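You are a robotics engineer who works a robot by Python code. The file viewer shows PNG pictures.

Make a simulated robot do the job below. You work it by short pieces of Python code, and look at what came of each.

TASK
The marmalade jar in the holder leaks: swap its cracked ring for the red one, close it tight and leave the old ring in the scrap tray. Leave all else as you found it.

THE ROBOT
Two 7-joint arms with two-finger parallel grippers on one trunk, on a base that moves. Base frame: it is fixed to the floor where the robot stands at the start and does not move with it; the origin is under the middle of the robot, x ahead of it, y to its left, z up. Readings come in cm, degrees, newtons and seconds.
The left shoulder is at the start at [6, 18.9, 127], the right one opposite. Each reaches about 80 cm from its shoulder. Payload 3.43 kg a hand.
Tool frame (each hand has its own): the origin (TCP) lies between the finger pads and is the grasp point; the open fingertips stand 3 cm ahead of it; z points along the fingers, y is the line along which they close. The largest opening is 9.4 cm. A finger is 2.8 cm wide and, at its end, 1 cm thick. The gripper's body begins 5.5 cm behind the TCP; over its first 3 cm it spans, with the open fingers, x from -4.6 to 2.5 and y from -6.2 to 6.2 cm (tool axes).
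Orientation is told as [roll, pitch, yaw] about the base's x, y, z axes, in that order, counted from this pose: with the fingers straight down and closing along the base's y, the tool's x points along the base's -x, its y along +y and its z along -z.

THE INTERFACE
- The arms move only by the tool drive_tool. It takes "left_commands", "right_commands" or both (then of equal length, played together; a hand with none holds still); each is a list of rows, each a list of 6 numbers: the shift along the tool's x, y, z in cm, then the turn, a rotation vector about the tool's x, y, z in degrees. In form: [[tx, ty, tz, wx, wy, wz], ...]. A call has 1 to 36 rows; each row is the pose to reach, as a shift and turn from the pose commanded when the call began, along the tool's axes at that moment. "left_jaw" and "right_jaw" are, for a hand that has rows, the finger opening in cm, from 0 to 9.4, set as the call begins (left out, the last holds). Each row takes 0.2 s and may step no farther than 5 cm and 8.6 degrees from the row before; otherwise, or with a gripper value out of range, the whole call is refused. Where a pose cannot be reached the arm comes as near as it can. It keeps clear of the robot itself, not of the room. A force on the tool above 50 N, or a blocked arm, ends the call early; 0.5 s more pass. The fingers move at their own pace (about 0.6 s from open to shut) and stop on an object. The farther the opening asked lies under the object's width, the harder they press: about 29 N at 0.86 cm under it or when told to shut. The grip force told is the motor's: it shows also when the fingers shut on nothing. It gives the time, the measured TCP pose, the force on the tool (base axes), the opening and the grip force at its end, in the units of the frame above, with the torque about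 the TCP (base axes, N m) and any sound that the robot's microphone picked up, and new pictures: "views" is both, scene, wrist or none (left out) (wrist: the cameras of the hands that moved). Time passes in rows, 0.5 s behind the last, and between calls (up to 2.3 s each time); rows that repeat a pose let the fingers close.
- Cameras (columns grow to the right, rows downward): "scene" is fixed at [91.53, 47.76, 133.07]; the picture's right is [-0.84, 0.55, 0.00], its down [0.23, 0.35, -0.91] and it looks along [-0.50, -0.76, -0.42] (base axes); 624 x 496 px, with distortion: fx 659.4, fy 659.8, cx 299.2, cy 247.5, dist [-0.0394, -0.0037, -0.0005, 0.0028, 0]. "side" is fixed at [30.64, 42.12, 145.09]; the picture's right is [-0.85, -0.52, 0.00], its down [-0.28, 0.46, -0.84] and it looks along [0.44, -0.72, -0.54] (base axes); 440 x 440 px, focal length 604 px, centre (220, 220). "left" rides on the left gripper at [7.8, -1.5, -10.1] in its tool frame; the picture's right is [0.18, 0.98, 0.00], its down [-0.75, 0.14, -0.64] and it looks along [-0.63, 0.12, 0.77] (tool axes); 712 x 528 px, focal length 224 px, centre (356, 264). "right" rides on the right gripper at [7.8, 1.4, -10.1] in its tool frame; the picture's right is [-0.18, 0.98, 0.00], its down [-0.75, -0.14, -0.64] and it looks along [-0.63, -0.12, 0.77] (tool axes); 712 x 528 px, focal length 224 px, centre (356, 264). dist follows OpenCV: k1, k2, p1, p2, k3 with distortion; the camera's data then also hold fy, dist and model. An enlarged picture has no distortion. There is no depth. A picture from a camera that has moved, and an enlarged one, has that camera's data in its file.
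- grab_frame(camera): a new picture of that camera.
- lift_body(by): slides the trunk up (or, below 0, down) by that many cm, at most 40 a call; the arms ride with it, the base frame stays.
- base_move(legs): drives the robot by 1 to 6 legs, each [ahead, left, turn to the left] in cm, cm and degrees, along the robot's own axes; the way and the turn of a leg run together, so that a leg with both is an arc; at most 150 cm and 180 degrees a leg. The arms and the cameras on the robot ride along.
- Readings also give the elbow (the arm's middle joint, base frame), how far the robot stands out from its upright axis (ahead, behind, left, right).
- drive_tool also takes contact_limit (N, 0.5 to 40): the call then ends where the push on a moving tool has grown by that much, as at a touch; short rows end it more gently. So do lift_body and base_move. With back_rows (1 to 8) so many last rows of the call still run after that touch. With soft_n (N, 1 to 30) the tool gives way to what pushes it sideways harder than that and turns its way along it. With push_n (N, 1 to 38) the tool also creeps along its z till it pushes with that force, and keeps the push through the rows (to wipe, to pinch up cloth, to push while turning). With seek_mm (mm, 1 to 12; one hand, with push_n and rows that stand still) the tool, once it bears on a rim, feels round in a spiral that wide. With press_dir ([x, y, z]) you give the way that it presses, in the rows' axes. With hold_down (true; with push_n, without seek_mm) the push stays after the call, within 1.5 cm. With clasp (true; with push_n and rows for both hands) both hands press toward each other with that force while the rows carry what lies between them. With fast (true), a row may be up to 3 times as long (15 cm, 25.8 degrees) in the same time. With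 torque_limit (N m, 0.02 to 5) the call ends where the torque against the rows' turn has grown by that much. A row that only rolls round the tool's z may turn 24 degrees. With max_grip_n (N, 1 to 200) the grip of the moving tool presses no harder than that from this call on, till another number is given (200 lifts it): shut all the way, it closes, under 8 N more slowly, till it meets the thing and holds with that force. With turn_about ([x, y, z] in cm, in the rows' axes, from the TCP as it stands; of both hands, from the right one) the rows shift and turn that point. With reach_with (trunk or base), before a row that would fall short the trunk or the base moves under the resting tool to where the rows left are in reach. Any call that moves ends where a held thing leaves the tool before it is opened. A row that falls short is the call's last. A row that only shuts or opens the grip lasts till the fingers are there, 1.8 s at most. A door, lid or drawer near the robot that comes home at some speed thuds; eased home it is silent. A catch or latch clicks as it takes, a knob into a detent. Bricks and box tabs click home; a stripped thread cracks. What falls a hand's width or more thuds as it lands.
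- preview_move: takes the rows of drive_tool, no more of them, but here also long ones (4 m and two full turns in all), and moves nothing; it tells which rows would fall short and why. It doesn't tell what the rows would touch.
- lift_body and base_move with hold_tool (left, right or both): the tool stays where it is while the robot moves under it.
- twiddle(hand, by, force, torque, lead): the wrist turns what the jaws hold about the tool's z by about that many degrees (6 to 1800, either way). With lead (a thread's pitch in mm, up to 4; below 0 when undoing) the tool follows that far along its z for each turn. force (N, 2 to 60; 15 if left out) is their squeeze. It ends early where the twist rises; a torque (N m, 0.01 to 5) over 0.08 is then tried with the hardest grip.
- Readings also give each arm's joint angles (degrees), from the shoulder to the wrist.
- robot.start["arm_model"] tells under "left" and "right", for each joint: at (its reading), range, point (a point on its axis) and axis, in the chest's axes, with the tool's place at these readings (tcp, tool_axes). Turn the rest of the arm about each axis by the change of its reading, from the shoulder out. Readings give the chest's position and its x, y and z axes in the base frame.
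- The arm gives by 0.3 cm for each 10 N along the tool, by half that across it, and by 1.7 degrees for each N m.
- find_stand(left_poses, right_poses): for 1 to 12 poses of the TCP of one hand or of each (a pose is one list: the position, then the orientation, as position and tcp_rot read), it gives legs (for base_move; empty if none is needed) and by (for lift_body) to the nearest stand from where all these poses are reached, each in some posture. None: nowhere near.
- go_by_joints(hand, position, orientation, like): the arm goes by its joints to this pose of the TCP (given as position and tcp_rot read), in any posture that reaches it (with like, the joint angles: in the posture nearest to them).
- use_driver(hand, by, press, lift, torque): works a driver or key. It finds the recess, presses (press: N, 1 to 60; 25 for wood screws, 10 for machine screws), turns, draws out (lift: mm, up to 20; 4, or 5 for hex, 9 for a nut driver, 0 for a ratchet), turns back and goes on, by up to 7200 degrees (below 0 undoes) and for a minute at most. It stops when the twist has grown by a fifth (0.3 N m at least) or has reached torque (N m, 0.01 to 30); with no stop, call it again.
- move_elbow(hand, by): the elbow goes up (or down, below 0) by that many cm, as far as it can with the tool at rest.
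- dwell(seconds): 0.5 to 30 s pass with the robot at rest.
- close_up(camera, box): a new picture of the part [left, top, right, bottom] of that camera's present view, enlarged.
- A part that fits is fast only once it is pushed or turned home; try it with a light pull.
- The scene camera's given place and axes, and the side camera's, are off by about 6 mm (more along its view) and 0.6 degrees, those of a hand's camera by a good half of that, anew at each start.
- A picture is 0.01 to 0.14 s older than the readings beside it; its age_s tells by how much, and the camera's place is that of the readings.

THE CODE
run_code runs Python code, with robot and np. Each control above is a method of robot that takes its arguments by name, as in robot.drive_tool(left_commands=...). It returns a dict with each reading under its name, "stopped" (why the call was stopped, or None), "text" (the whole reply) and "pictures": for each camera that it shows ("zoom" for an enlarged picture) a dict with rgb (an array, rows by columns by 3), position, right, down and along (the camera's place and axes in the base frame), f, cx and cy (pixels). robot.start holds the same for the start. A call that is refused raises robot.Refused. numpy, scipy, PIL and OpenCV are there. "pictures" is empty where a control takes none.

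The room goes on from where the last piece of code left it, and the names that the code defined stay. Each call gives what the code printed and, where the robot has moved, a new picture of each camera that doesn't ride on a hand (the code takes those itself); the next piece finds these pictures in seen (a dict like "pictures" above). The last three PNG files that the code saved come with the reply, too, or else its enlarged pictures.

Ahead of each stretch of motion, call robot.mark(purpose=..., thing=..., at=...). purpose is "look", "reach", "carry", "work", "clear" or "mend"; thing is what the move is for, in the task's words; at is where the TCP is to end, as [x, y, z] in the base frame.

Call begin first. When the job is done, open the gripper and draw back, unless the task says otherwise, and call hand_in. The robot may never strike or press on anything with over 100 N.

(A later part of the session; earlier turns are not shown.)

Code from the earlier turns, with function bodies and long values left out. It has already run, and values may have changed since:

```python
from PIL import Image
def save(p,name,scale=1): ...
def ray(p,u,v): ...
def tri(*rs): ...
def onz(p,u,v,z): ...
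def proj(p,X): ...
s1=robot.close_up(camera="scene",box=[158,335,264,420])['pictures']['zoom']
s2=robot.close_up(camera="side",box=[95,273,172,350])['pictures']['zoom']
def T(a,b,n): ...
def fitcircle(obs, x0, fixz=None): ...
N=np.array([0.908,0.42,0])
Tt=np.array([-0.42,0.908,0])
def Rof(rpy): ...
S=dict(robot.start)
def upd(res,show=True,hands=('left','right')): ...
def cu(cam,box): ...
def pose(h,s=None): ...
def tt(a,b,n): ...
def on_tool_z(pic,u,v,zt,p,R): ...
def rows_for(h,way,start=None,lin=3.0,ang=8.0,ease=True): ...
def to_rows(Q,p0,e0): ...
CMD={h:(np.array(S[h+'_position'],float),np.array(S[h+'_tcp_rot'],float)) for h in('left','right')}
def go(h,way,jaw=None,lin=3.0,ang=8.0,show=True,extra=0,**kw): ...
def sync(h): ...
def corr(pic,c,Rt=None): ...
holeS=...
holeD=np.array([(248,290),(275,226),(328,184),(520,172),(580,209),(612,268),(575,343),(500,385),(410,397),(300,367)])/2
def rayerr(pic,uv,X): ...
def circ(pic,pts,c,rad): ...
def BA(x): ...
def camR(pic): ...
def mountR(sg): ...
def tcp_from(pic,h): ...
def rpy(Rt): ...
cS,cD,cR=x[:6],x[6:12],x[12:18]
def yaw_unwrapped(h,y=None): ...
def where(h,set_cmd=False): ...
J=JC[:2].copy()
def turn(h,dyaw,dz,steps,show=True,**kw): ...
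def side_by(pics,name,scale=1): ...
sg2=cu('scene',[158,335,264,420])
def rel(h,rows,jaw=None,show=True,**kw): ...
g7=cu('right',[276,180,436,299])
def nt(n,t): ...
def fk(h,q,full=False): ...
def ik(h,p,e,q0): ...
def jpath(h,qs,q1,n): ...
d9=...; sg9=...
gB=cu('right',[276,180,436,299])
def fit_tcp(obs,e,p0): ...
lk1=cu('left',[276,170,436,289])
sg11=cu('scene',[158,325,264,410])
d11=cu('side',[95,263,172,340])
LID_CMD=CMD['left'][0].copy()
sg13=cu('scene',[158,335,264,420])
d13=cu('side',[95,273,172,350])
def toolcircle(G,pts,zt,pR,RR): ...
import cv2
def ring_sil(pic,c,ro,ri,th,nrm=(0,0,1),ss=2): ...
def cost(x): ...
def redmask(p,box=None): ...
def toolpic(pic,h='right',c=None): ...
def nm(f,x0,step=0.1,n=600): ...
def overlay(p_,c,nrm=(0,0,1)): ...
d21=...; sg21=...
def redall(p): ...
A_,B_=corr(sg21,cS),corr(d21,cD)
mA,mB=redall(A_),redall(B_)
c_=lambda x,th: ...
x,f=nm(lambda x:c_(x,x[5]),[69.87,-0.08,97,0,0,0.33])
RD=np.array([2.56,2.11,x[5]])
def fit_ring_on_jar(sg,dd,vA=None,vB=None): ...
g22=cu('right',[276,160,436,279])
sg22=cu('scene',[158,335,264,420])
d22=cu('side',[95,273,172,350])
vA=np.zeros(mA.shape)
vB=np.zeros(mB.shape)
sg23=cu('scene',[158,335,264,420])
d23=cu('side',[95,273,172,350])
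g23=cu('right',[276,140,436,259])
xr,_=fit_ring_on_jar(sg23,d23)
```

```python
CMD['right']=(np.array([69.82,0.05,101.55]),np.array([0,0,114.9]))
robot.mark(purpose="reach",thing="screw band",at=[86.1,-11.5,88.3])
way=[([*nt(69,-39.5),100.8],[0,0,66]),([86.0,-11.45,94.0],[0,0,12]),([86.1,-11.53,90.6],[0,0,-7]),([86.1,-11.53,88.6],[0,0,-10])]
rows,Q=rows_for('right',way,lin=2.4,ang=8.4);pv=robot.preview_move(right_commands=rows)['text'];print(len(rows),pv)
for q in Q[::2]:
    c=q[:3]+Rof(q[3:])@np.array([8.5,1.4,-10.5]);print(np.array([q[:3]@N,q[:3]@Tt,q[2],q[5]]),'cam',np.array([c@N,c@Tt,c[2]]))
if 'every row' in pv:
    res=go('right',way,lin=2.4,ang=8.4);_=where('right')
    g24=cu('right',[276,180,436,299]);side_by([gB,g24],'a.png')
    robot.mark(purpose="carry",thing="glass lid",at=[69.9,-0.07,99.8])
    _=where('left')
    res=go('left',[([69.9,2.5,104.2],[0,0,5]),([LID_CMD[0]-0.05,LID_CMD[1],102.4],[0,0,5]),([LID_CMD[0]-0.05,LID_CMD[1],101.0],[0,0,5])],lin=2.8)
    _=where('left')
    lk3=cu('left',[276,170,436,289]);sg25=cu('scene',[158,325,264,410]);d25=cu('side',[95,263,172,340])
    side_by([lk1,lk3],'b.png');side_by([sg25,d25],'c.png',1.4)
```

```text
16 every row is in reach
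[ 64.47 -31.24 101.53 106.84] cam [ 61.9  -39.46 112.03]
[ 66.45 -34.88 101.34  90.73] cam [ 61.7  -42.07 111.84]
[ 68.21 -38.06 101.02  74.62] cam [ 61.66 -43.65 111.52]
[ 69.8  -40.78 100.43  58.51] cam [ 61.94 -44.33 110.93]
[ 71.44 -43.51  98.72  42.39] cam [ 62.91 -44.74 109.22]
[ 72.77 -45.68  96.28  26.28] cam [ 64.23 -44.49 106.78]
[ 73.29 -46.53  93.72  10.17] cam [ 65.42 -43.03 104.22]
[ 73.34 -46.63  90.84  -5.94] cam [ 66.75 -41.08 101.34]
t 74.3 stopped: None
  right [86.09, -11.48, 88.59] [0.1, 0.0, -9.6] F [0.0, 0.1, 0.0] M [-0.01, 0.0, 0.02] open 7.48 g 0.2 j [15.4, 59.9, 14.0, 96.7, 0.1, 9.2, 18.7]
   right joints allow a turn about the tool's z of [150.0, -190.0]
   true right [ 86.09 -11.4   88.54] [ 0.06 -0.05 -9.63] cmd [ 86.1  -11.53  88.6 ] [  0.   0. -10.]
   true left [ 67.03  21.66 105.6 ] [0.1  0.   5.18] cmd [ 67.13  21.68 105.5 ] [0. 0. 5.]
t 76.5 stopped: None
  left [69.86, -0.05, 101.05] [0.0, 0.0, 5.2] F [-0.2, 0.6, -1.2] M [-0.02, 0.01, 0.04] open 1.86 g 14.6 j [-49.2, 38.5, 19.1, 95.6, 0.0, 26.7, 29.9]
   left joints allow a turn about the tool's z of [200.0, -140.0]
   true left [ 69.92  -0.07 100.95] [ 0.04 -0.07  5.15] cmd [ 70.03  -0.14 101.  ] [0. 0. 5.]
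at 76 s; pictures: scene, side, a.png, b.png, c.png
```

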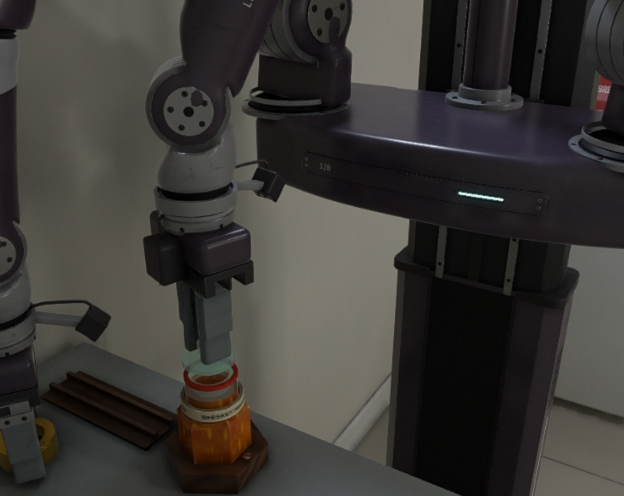

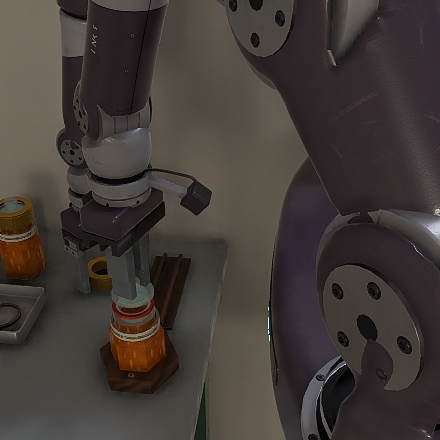

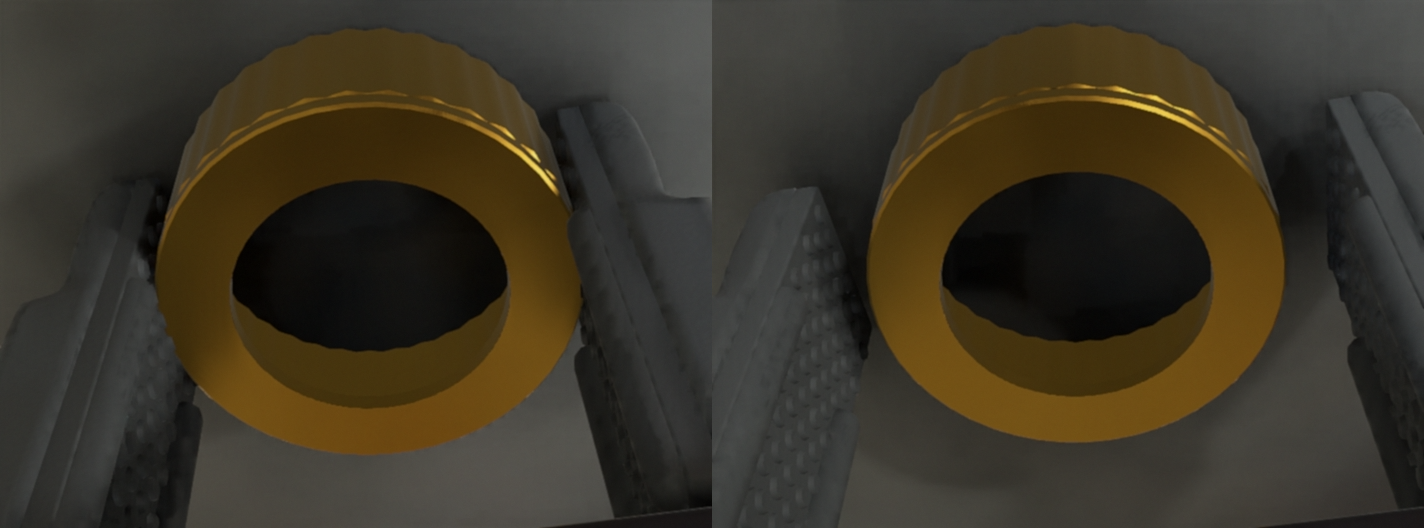

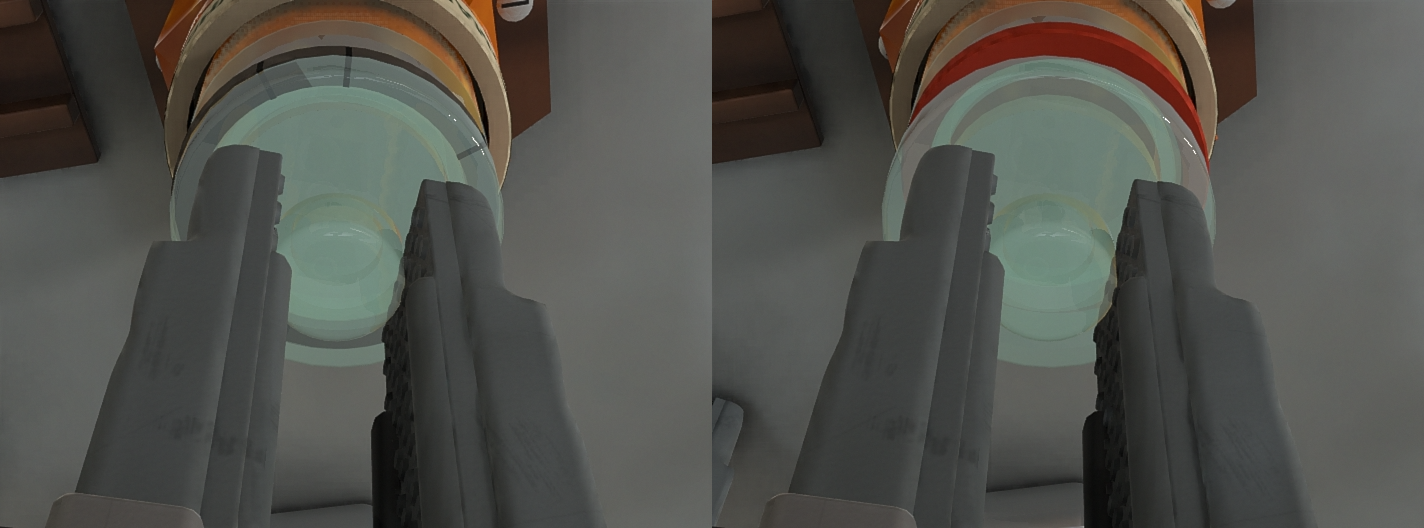

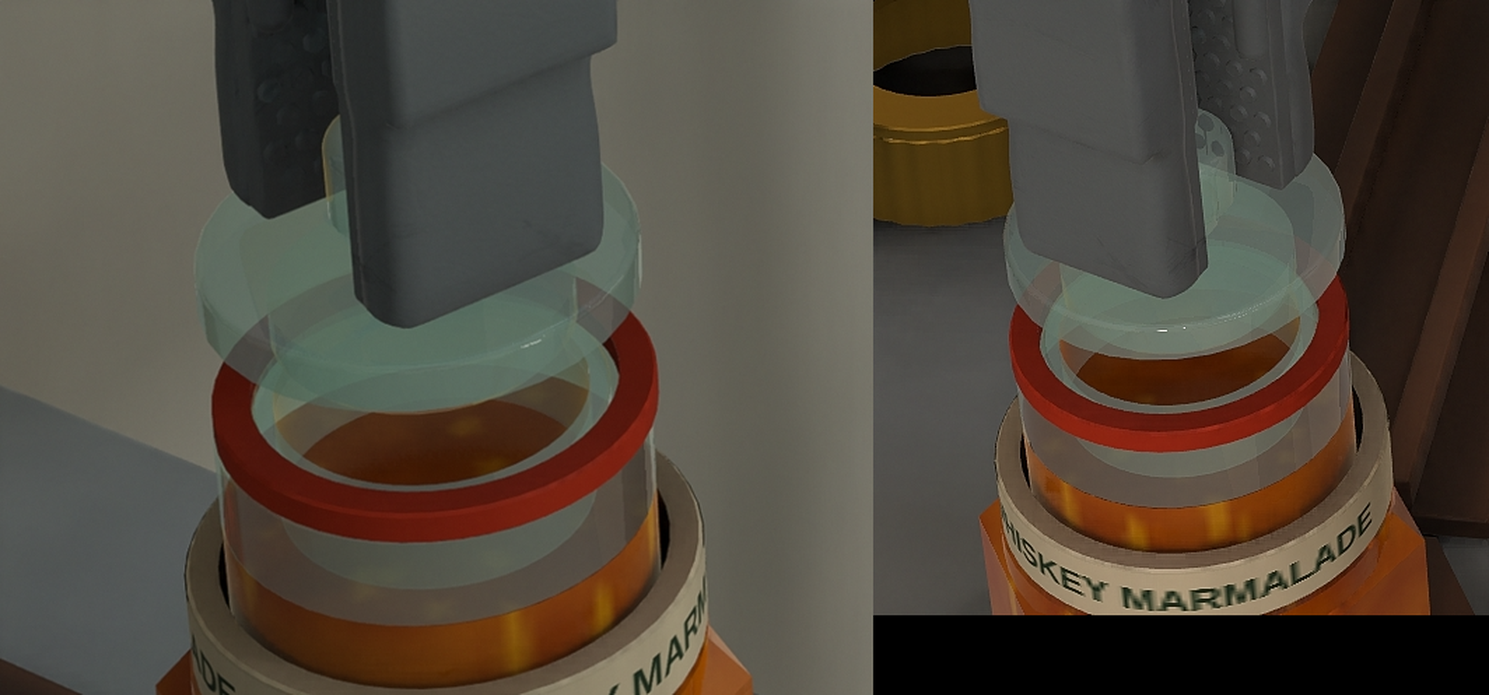

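```python
def match(p0,p1,box):
    g=lambda p:cv2.GaussianBlur(cv2.cvtColor(p['rgb'],cv2.COLOR_RGB2GRAY).astype(np.float32),(0,0),1)
    e=lambda a:np.hypot(cv2.Sobel(a,cv2.CV_32F,1,0),cv2.Sobel(a,cv2.CV_32F,0,1))**0.6
    a,b=e(g(p0)),e(g(p1));l_,t_,r_,b_=box
    m=cv2.matchTemplate(b,a[t_:b_,l_:r_],cv2.TM_CCOEFF_NORMED);_,v,_,loc=cv2.minMaxLoc(m)
    return np.array([loc[0]-l_,loc[1]-t_]),v
ds,v1=match(sg11,sg25,(250,140,450,315));dd,v2=match(d11,d25,(90,130,245,270));print(ds,v1,dd,v2)
X0=np.array([69.9,1.5,97.5]);u0=proj(corr(sg11,cS),X0)[0];w0=proj(corr(d11,cD),X0)[0]
X1,e=tri(ray(corr(sg25,cS),*(u0+ds)),ray(corr(d25,cD),*(w0+dd)));D=X1-X0;print('lid offset from its first place',D,e)
d=Rof(CMD['left'][1]).T@(-D);print(d)
if np.hypot(*D[:2])<0.3 and 0.9<D[2]<1.5:
    res=rel('left',[[d[0],d[1],z,0,0,0] for z in (0.25,0.55,d[2]-0.35,d[2]-0.2,d[2]-0.1,d[2],d[2]+0.08,d[2]+0.16)],contact_limit=2.5)
    lk4=cu('left',[276,170,436,289]);sg26=cu('scene',[158,325,264,410]);d26=cu('side',[95,263,172,340])
    print(match(sg11,sg26,(250,140,450,315)),match(d11,d26,(90,130,245,270)))
    side_by([lk1,lk4],'a.png');side_by([sg26,d26],'b.png',1.4)
```

```text
[ -8 -73] 0.8100517988204956 [ -1 -51] 0.7819980978965759
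lid offset from its first place [-0.01 -0.12  1.3 ] [0.0010148495921198071, 0.001014849592126109]
[-0.02  0.12  1.3 ]
t 78.8 stopped: stopped in row 8 (left hand): the force on the tool changed by as much as was asked; the commanded pose now lies on the row's line, as far along as the tool got
  left [69.96, 0.06, 99.89] [0.0, 0.0, 5.2] F [0.3, 0.5, -0.3] M [0.0, 0.02, 0.0] open 1.86 g 14.5 j [-49.1, 40.2, 19.6, 94.6, -0.1, 25.4, 29.8]
   left joints allow a turn about the tool's z of [200.0, -140.0]
   stopped in row 8 (left hand) the force on the tool changed by as much as was asked; the commanded pose now lies on the row's line, as far along as the tool got
(array([-1, -1]), 0.8598068952560425) (array([ 1, -1]), 0.8734668493270874)
at 79 s; pictures: scene, side, a.png, b.png
```

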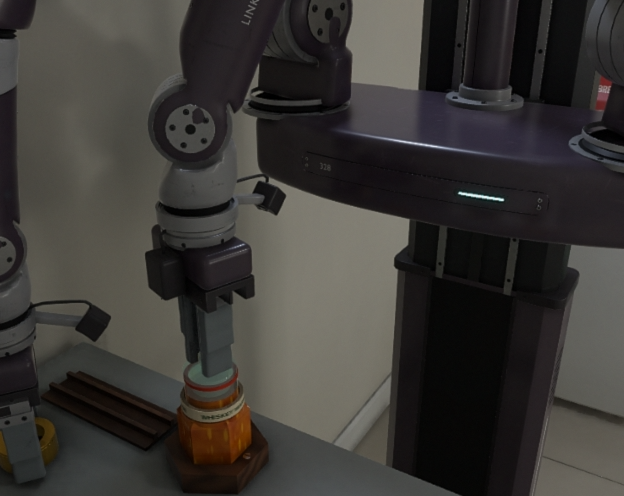

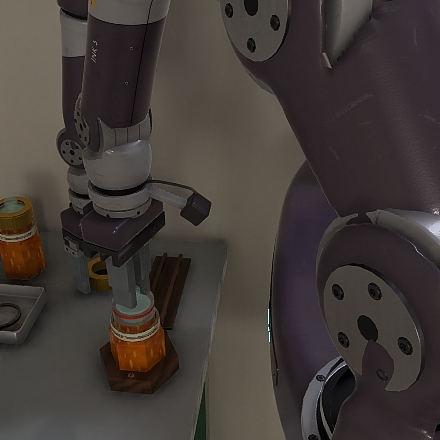

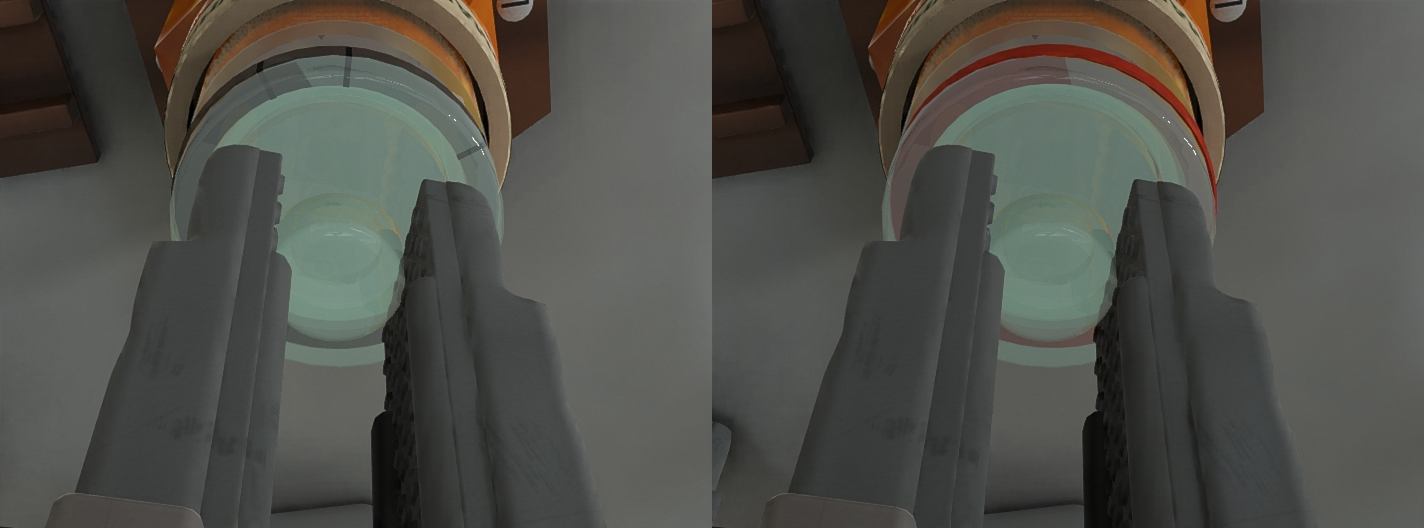

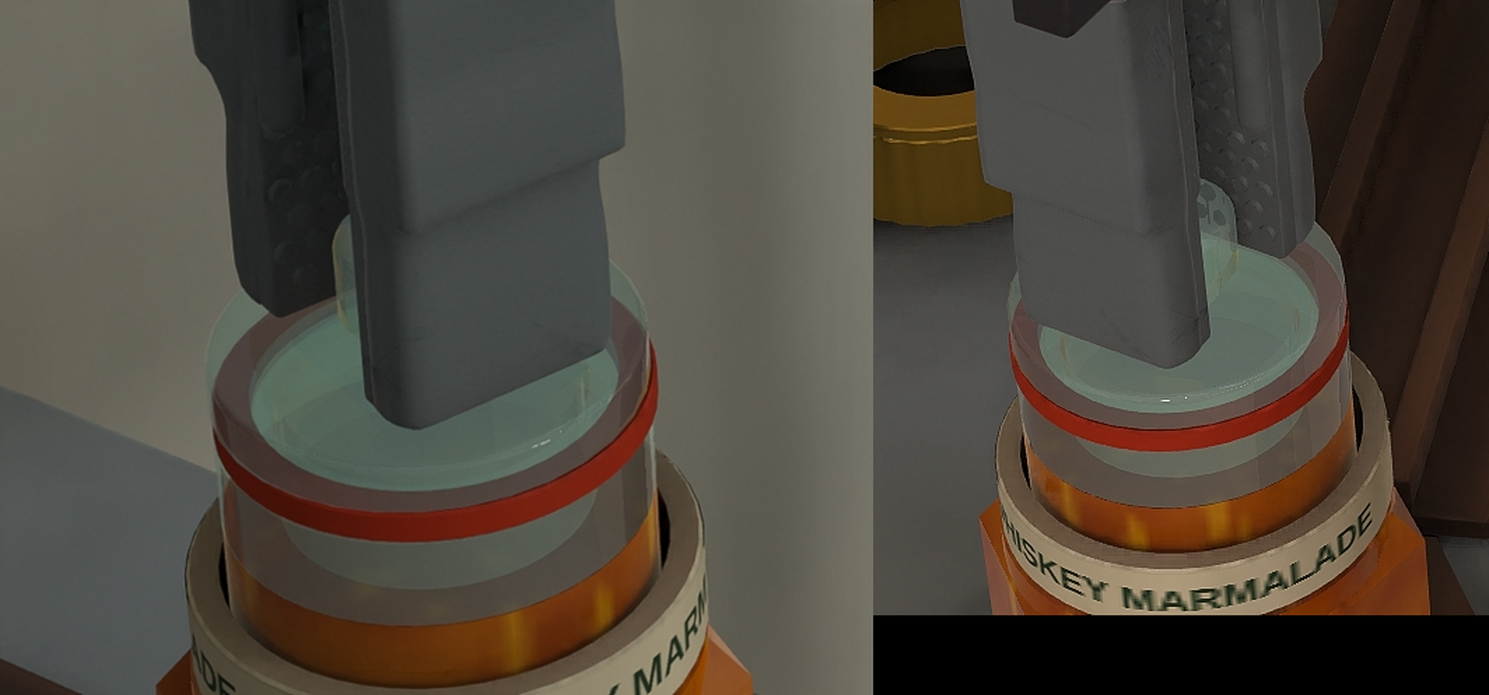

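```python
CMD['left']=(np.array([69.98,0.0,99.85]),np.array([0,0,5.2]))
LP2=nt(68,-6.5)
robot.mark(purpose="clear",thing="glass lid",at=[*map(float,LP2),112.0])
way=[([69.98,0.0,102.6],[0,0,5.2]),([69.7,2.5,105.5],[0,0,5.2]),([*LP2,112],[0,0,5.2])]
rows,Q=rows_for('left',way,lin=2.8)
res=upd(robot.drive_tool(left_commands=[[0]*6]*3+[[0,0,-1,0,0,0]]+rows,left_jaw=5.0,max_grip_n=200),hands=('left',));CMD['left']=(Q[-1,:3].copy(),Q[-1,3:].copy())
sg27=cu('scene',[158,335,264,420]);d27=cu('side',[95,273,172,350]);g27=cu('right',[276,180,436,299])
side_by([sg9,sg27],'a.png',1.2);side_by([d9,d27],'b.png',1.6)
def goldmask(p):
    a=cv2.GaussianBlur(p['rgb'].astype(float),(0,0),0.8)
    m=((a[...,0]>1.7*a[...,2]+3)&(a[...,1]>1.25*a[...,2]+2)).astype(np.uint8)
    n_,lab,st,_=cv2.connectedComponentsWithStats(m);k_=1+np.argmax(st[1:,4]);m=(lab==k_).astype(np.uint8)
    cs,_=cv2.findContours(m,cv2.RETR_EXTERNAL,cv2.CHAIN_APPROX_NONE);cv2.drawContours(m,cs,-1,1,-1);return m
def band_in_tool(pic):
    Gt=toolpic(pic);m=goldmask(Gt)
    return nm(lambda x:np.abs(ring_sil(Gt,x[:3],2.95,0.01,2.4,nrm=(0,0,-1))-m).sum(),[0,0,0.8],n=300)
bB=band_in_tool(gB);b27=band_in_tool(g27);print(bB,b27)
side_by([gB,g27],'c.png')
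```

```text
t 82.5 stopped: None
  left [64.46, 22.85, 112.1] [-0.1, 0.0, 5.1] F [-0.8, -0.4, 0.1] M [-0.01, 0.0, 0.0] open 4.94 g 0.2 j [-13.9, 11.9, 19.1, 116.6, 0.2, 32.3, -5.6]
   left joints allow a turn about the tool's z of [160.0, -170.0]
(array([-0.14, -0.05,  1.12]), np.float64(3086.1176470588234)) (array([-0.17, -0.16,  1.46]), np.float64(2801.1254901960783))
at 83 s; pictures: scene, side, a.png, b.png, c.png
```

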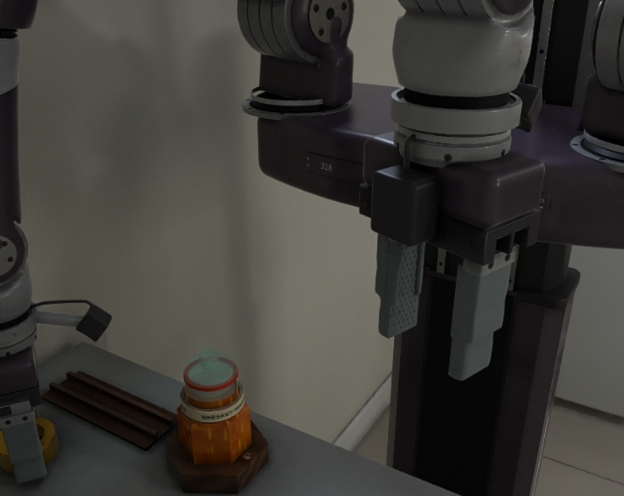

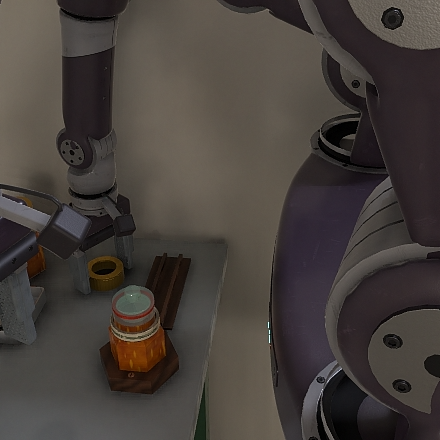

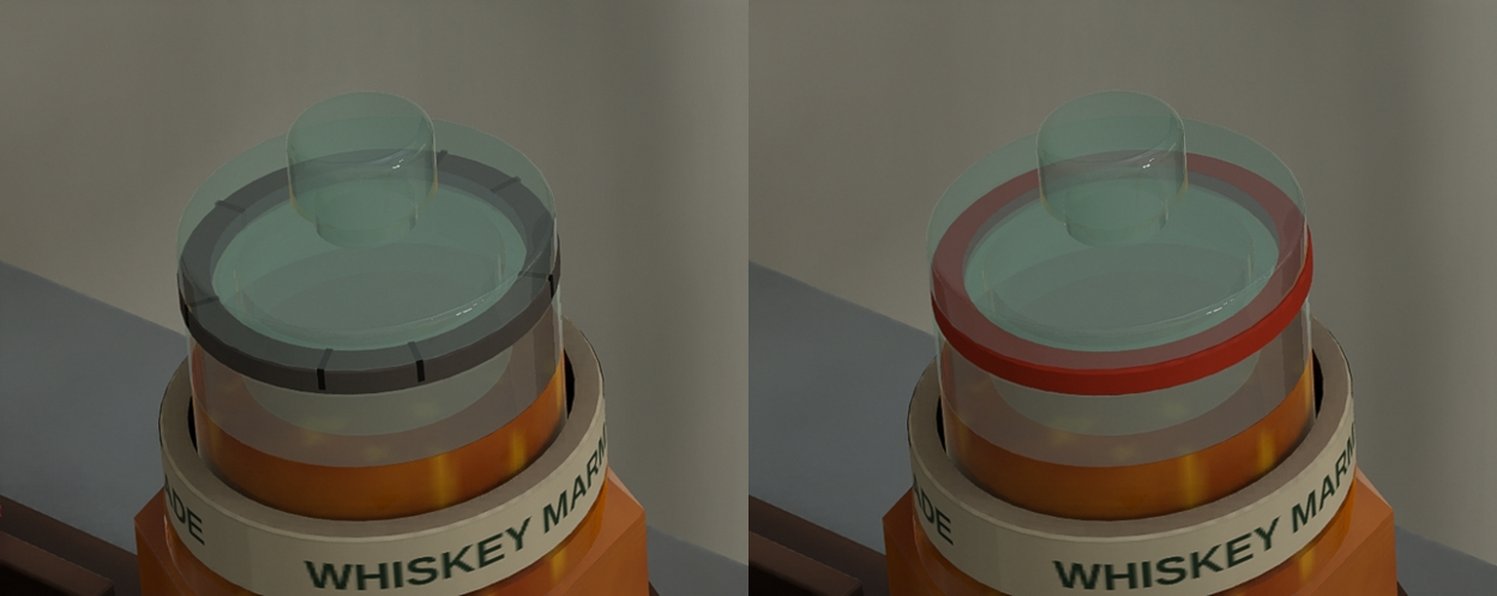

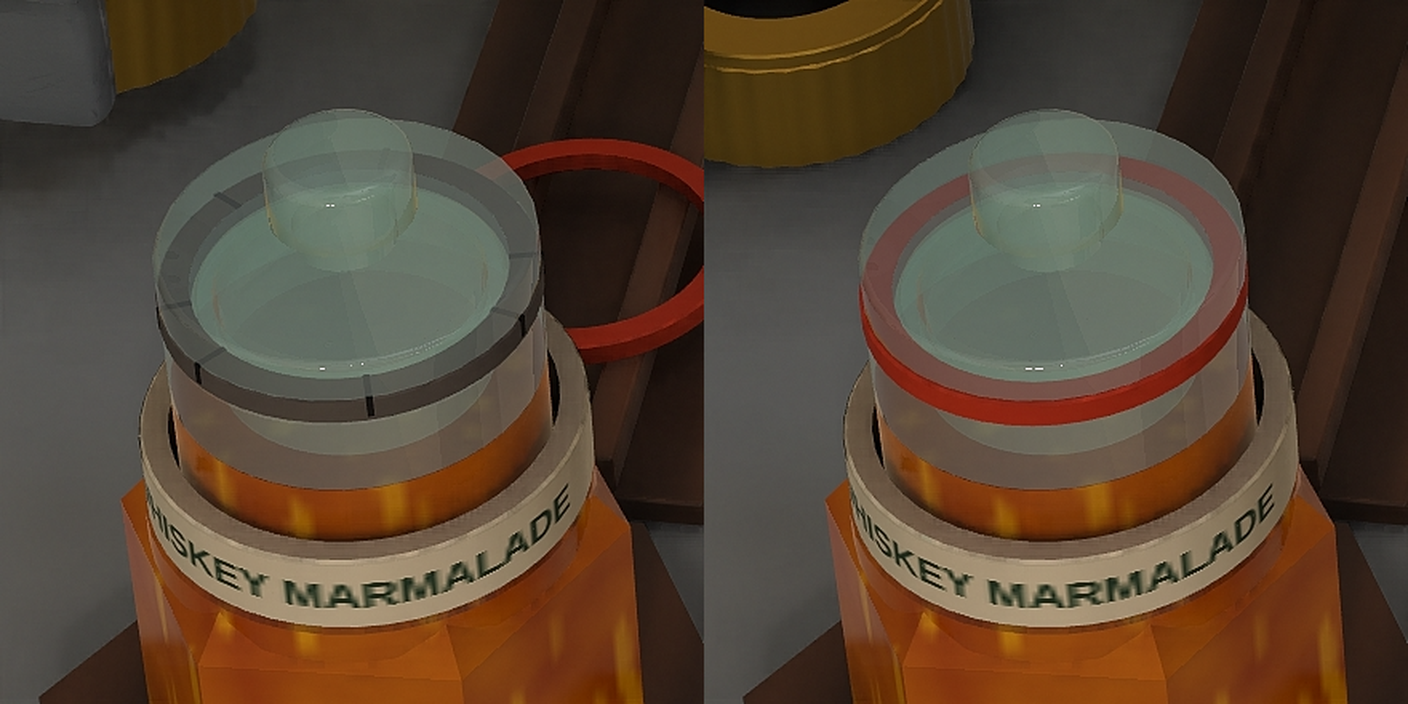

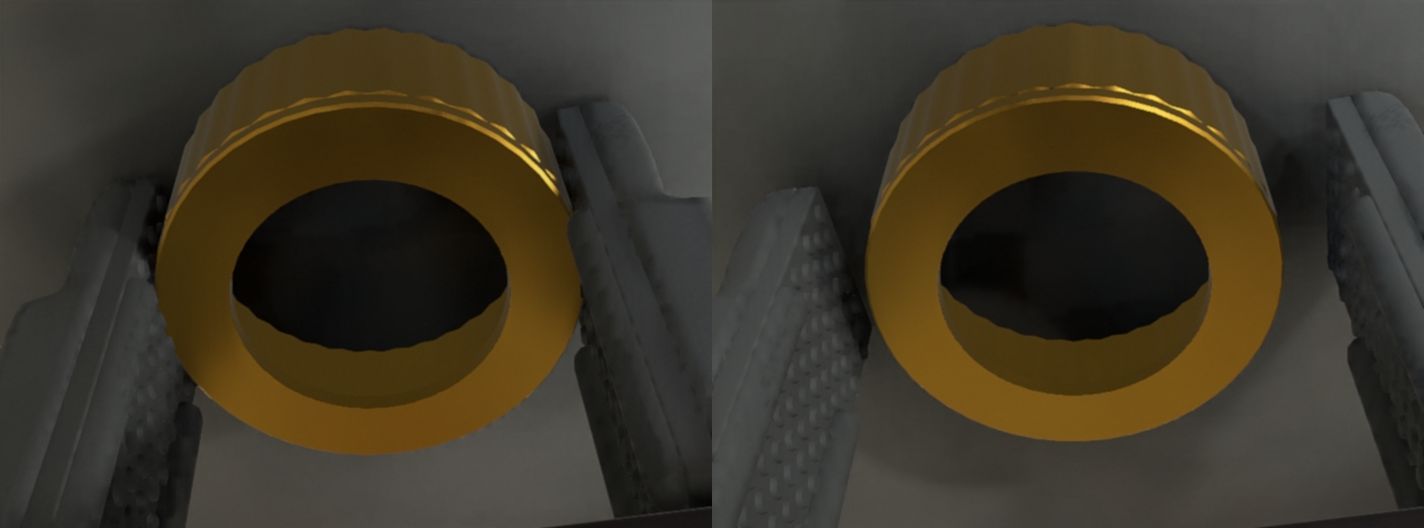

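```python
robot.mark(purpose="reach",thing="screw band",at=[86.1,-11.55,88.25])
res=rel('right',[[-0.03,-0.11,0.33,0,0,0]]*4,jaw=0,max_grip_n=200)
g28=cu('right',[276,180,436,299]);print(band_in_tool(g28));_=where('right')
CMD['right']=(np.array([86.1,-11.55,88.24]),np.array([0,0,-9.7]))
robot.mark(purpose="carry",thing="screw band",at=[69.87,-0.07,98.5])
way=[([86.1,-11.55,90.5],[0,0,-7]),([*nt(72.5,-44.5),97.5],[0,0,35]),([*nt(69.5,-39),102.5],[0,0,100]),([*nt(65.5,-32.5),103.3],[0,0,165]),([69.87,-0.07,102.6],[0,0,198]),([69.87,-0.07,100.6],[0,0,205])]
rows,Q=rows_for('right',way,lin=2.0,ang=8.4);pv=robot.preview_move(right_commands=rows)['text'];print(len(rows),pv);print(np.c_[np.linalg.norm(Q[:,:2]-J,axis=1),Q[:,2]-3.3].T)
if 'every row' in pv and 5.5<S['right_opening']<6.1:
    res=go('right',way,lin=2.0,ang=8.4);_=where('right')
    g29=cu('right',[276,180,436,299]);sg29=cu('scene',[158,320,264,405]);d29=cu('side',[95,260,172,337])
    side_by([g28,g29],'a.png');save(sg29,'b.png',1.5);save(d29,'c.png',2)
```

```text
t 83.4 stopped: None
  right [86.17, -11.52, 88.41] [0.0, 0.0, -9.6] F [-0.6, -1.1, 2.3] M [-0.01, -0.01, -0.01] open 5.84 g 28.8 j [15.5, 60.3, 14.0, 96.3, -0.1, 9.3, 18.7]
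   left_mean force [-0.17, 0.03, 0.14]
   right_mean force [-0.71, -0.56, 2.72]
   right joints allow a turn about the tool's z of [150.0, -190.0]
(array([-0.18, -0.05,  1.28]), np.float64(2646.8352941176468))
   true right [ 86.15 -11.58  88.35] [-0.01 -0.02 -9.59] cmd [ 86.11 -11.64  88.27] [  0.   0. -10.]
27 every row is in reach
[[ 19.86  19.76  19.43  18.94  18.37  17.78  17.21  16.54  15.8   14.99
   14.14  13.26  12.38  11.49  10.6    9.67   8.7    7.71   6.71   5.71
    4.72   3.75   2.62   1.38   0.38   0.02   0.02]
 [ 86.94  88.61  90.18  91.63  92.91  93.98  94.88  95.73  96.54  97.29
   97.94  98.49  98.91  99.18  99.35  99.51  99.65  99.77  99.87  99.94
   99.98 100.    99.96  99.84  99.62  99.29  97.3 ]]
t 89.5 stopped: None
  right [69.82, -0.19, 100.49] [-0.2, 0.2, -154.8] F [0.0, -0.4, -0.1] M [-0.01, 0.03, 0.02] open 5.84 g 28.8 j [-14.6, 29.0, 21.6, 126.3, 0.4, 2.8, -166.4]
   right joints allow a turn about the tool's z of [340.0, -170.0]
   true right [ 69.65  -0.21 100.58] [ -0.1    0.26 205.09] cmd [ 69.87  -0.07 100.6 ] [  0.   0. 205.]
at 89 s; pictures: scene, side, a.png, b.png, c.png
```

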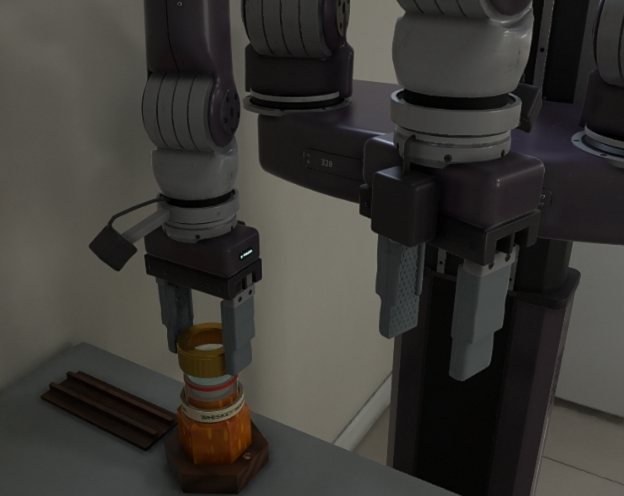

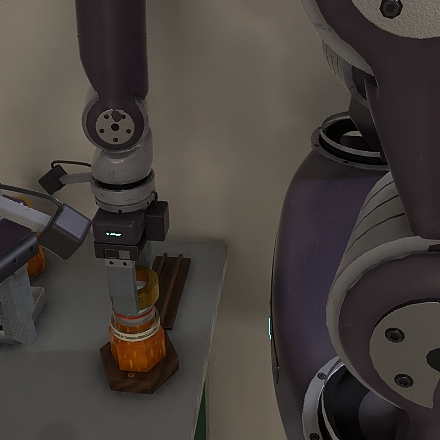

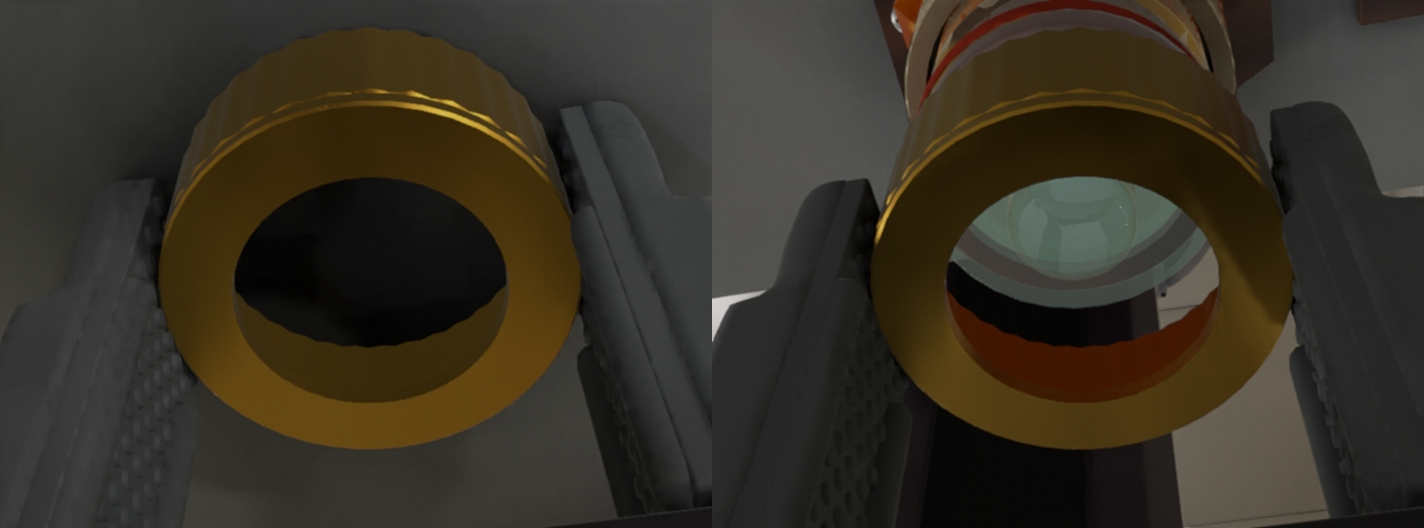

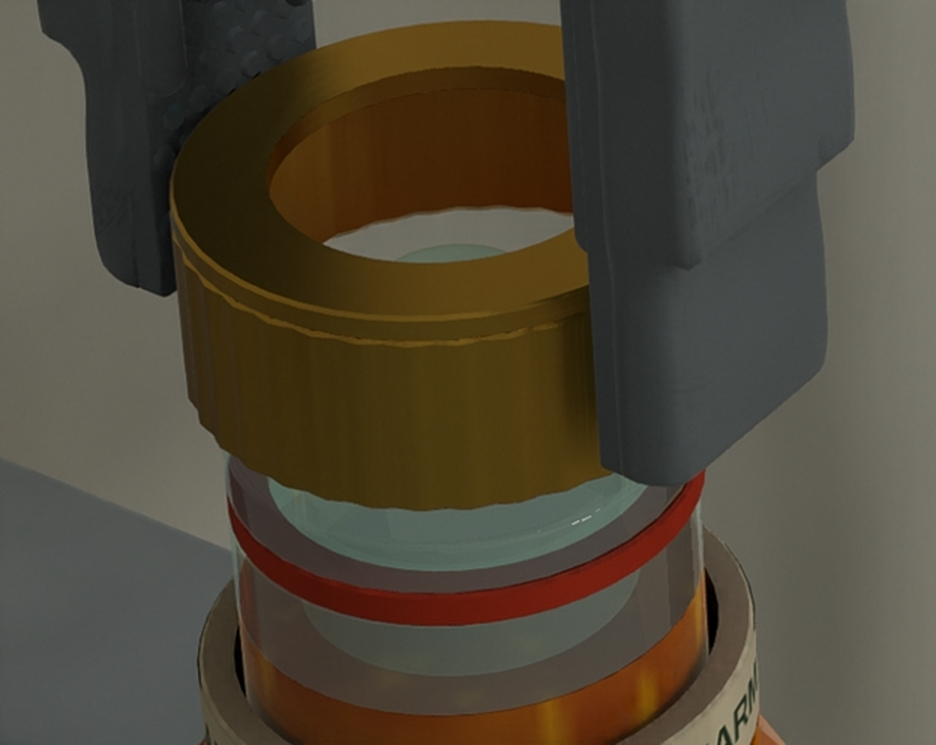

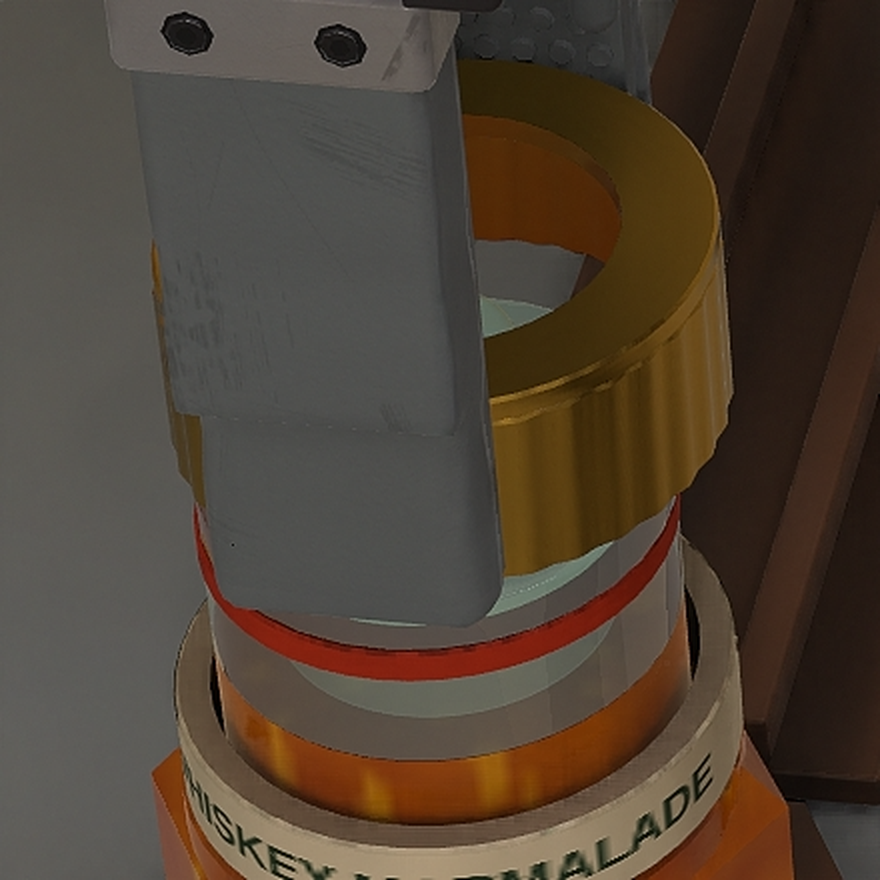

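```python
A_,B_=corr(sg29,cS),corr(d29,cD)
a=np.array([(268,180),(293,129),(350,90),(420,70),(480,66),(560,79),(570,231),(510,254),(430,264),(360,257),(300,232)])/1.5
b=np.array([(470,114),(530,124),(590,159),(621,213),(600,273),(555,313),(490,337)])/2
x,e=fitcircle([(A_,a),(B_,b)],[70,0,99.6,1.9]);print('hole',x,e)
print('at start',fitcircle([(corr(s1,cS),holeS),(corr(s2,cD),holeD)],[70,0,96.6,1.9]))
def drawcirc(pic,c,rad,im=None):
    im=pic['rgb'].copy() if im is None else im
    t=np.linspace(0,2*np.pi,100);P=proj(pic,np.array(c)+np.c_[rad*np.cos(t),rad*np.sin(t),0*t])
    for u,v in P: cv2.circle(im,(int(u),int(v)),0,(0,255,0),-1)
    return {'rgb':im}
side_by([drawcirc(A_,x[:3],x[3]),drawcirc(B_,x[:3],x[3])],'a.png',1.7)
pT,e=fit_tcp([(A_,(602/1.5,463/1.5),(1.38,-2.92,3)),(B_,(505/2,588/2),(-1.38,-2.92,3))],[0,0,205],[70,0,100]);print(pT,e)
XB=x.copy()
```

```text
hole [69.67 -0.21 99.53  1.91] 0.04694690719423056
at start (array([69.88, -0.07, 96.89,  1.91]), np.float64(0.06321224702726447))
[ 69.66  -0.1  100.56] 0.06737447117957256
at 89 s; pictures: a.png
```

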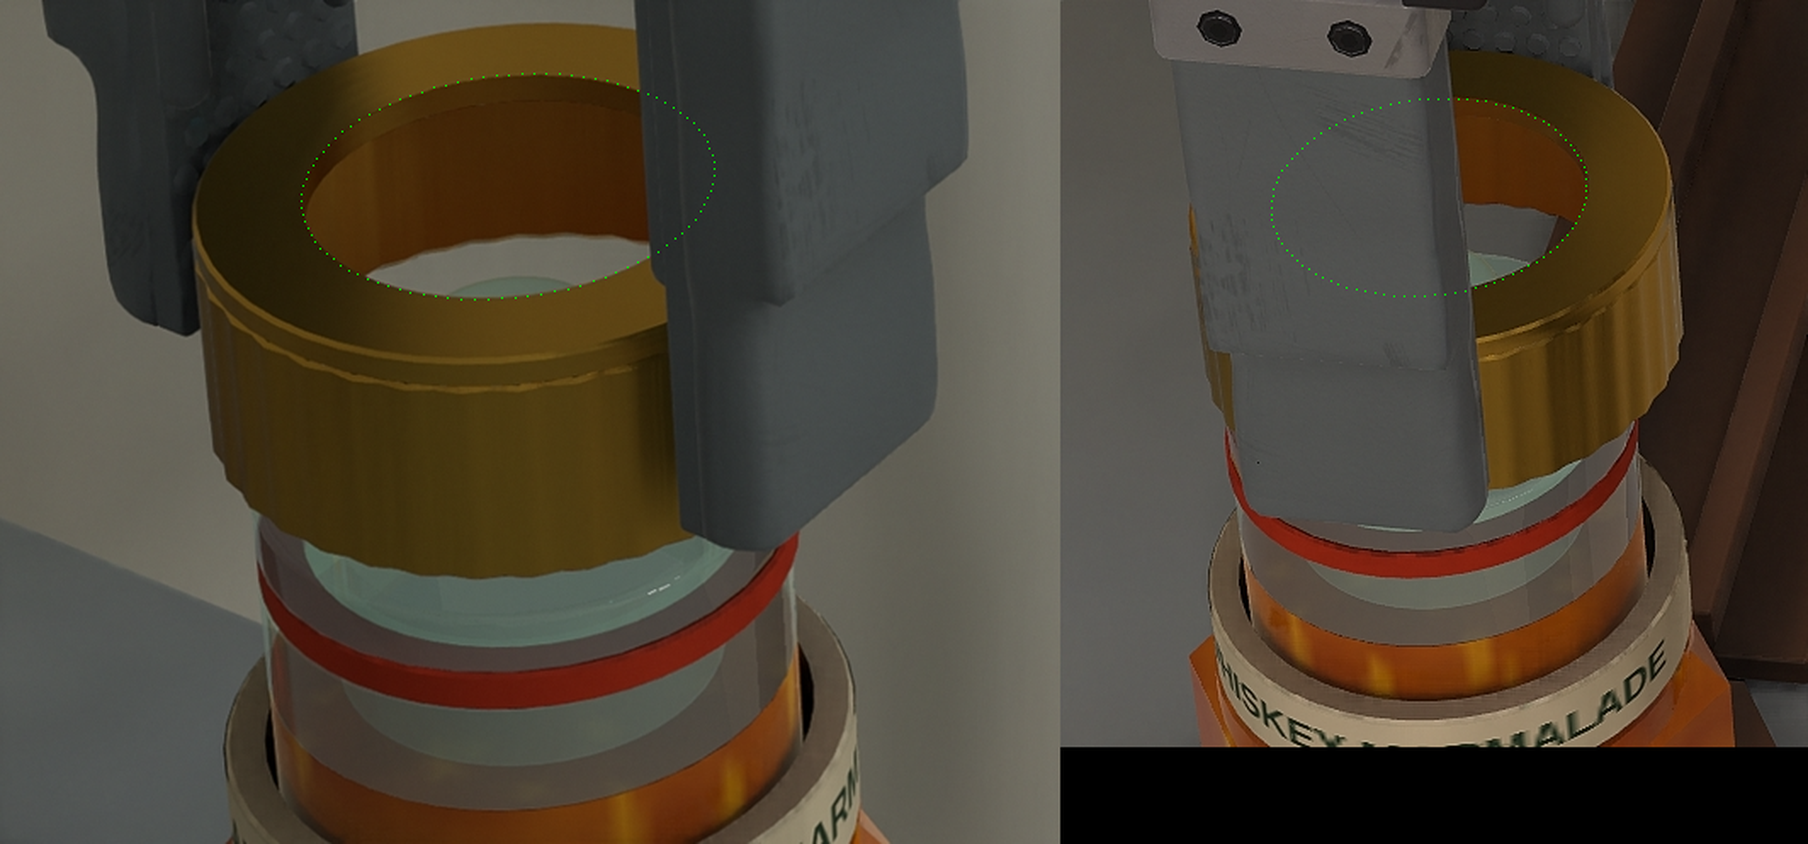

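```python
d=Rof([0,0,205.1]).T@np.array([69.86-XB[0],-0.06-XB[1],0]);print(d)
res=rel('right',[[d[0],d[1],z,0,0,0] for z in (0.08,0.25,0.5,0.75,1.0,1.25,1.45,1.6,1.7,1.8,1.9,2.0,2.1,2.2,2.3)],contact_limit=3)
_,pc,ec=where('right')
g30=cu('right',[276,180,436,299]);sg30=cu('scene',[158,335,264,420]);d30=cu('side',[95,273,172,350])
side_by([g7,g30],'a.png');side_by([sg2,sg30],'b.png',1.3);save(d30,'c.png',2)
```

```text
[ 0.23 -0.05  0.  ]
t 92.4 stopped: stopped in row 12 (right hand): the force on the tool changed by as much as was asked; the commanded pose now lies on the row's line, as far along as the tool got
  right [70.12, 0.06, 98.67] [-0.2, 0.2, -154.9] F [-1.5, -1.2, 1.5] M [-0.07, 0.01, -0.04] open 5.84 g 29.1 j [-14.6, 31.9, 23.7, 123.2, 3.6, 1.0, -169.4]
   right joints allow a turn about the tool's z of [360.0, -170.0]
   stopped in row 12 (right hand) the force on the tool changed by as much as was asked; the commanded pose now lies on the row's line, as far along as the tool got
   true right [69.97  0.1  98.65] [ -0.21   0.16 204.96] cmd [70.06  0.08 98.3 ] [  0.   0. 205.]
at 92 s; pictures: scene, side, a.png, b.png, c.png
```

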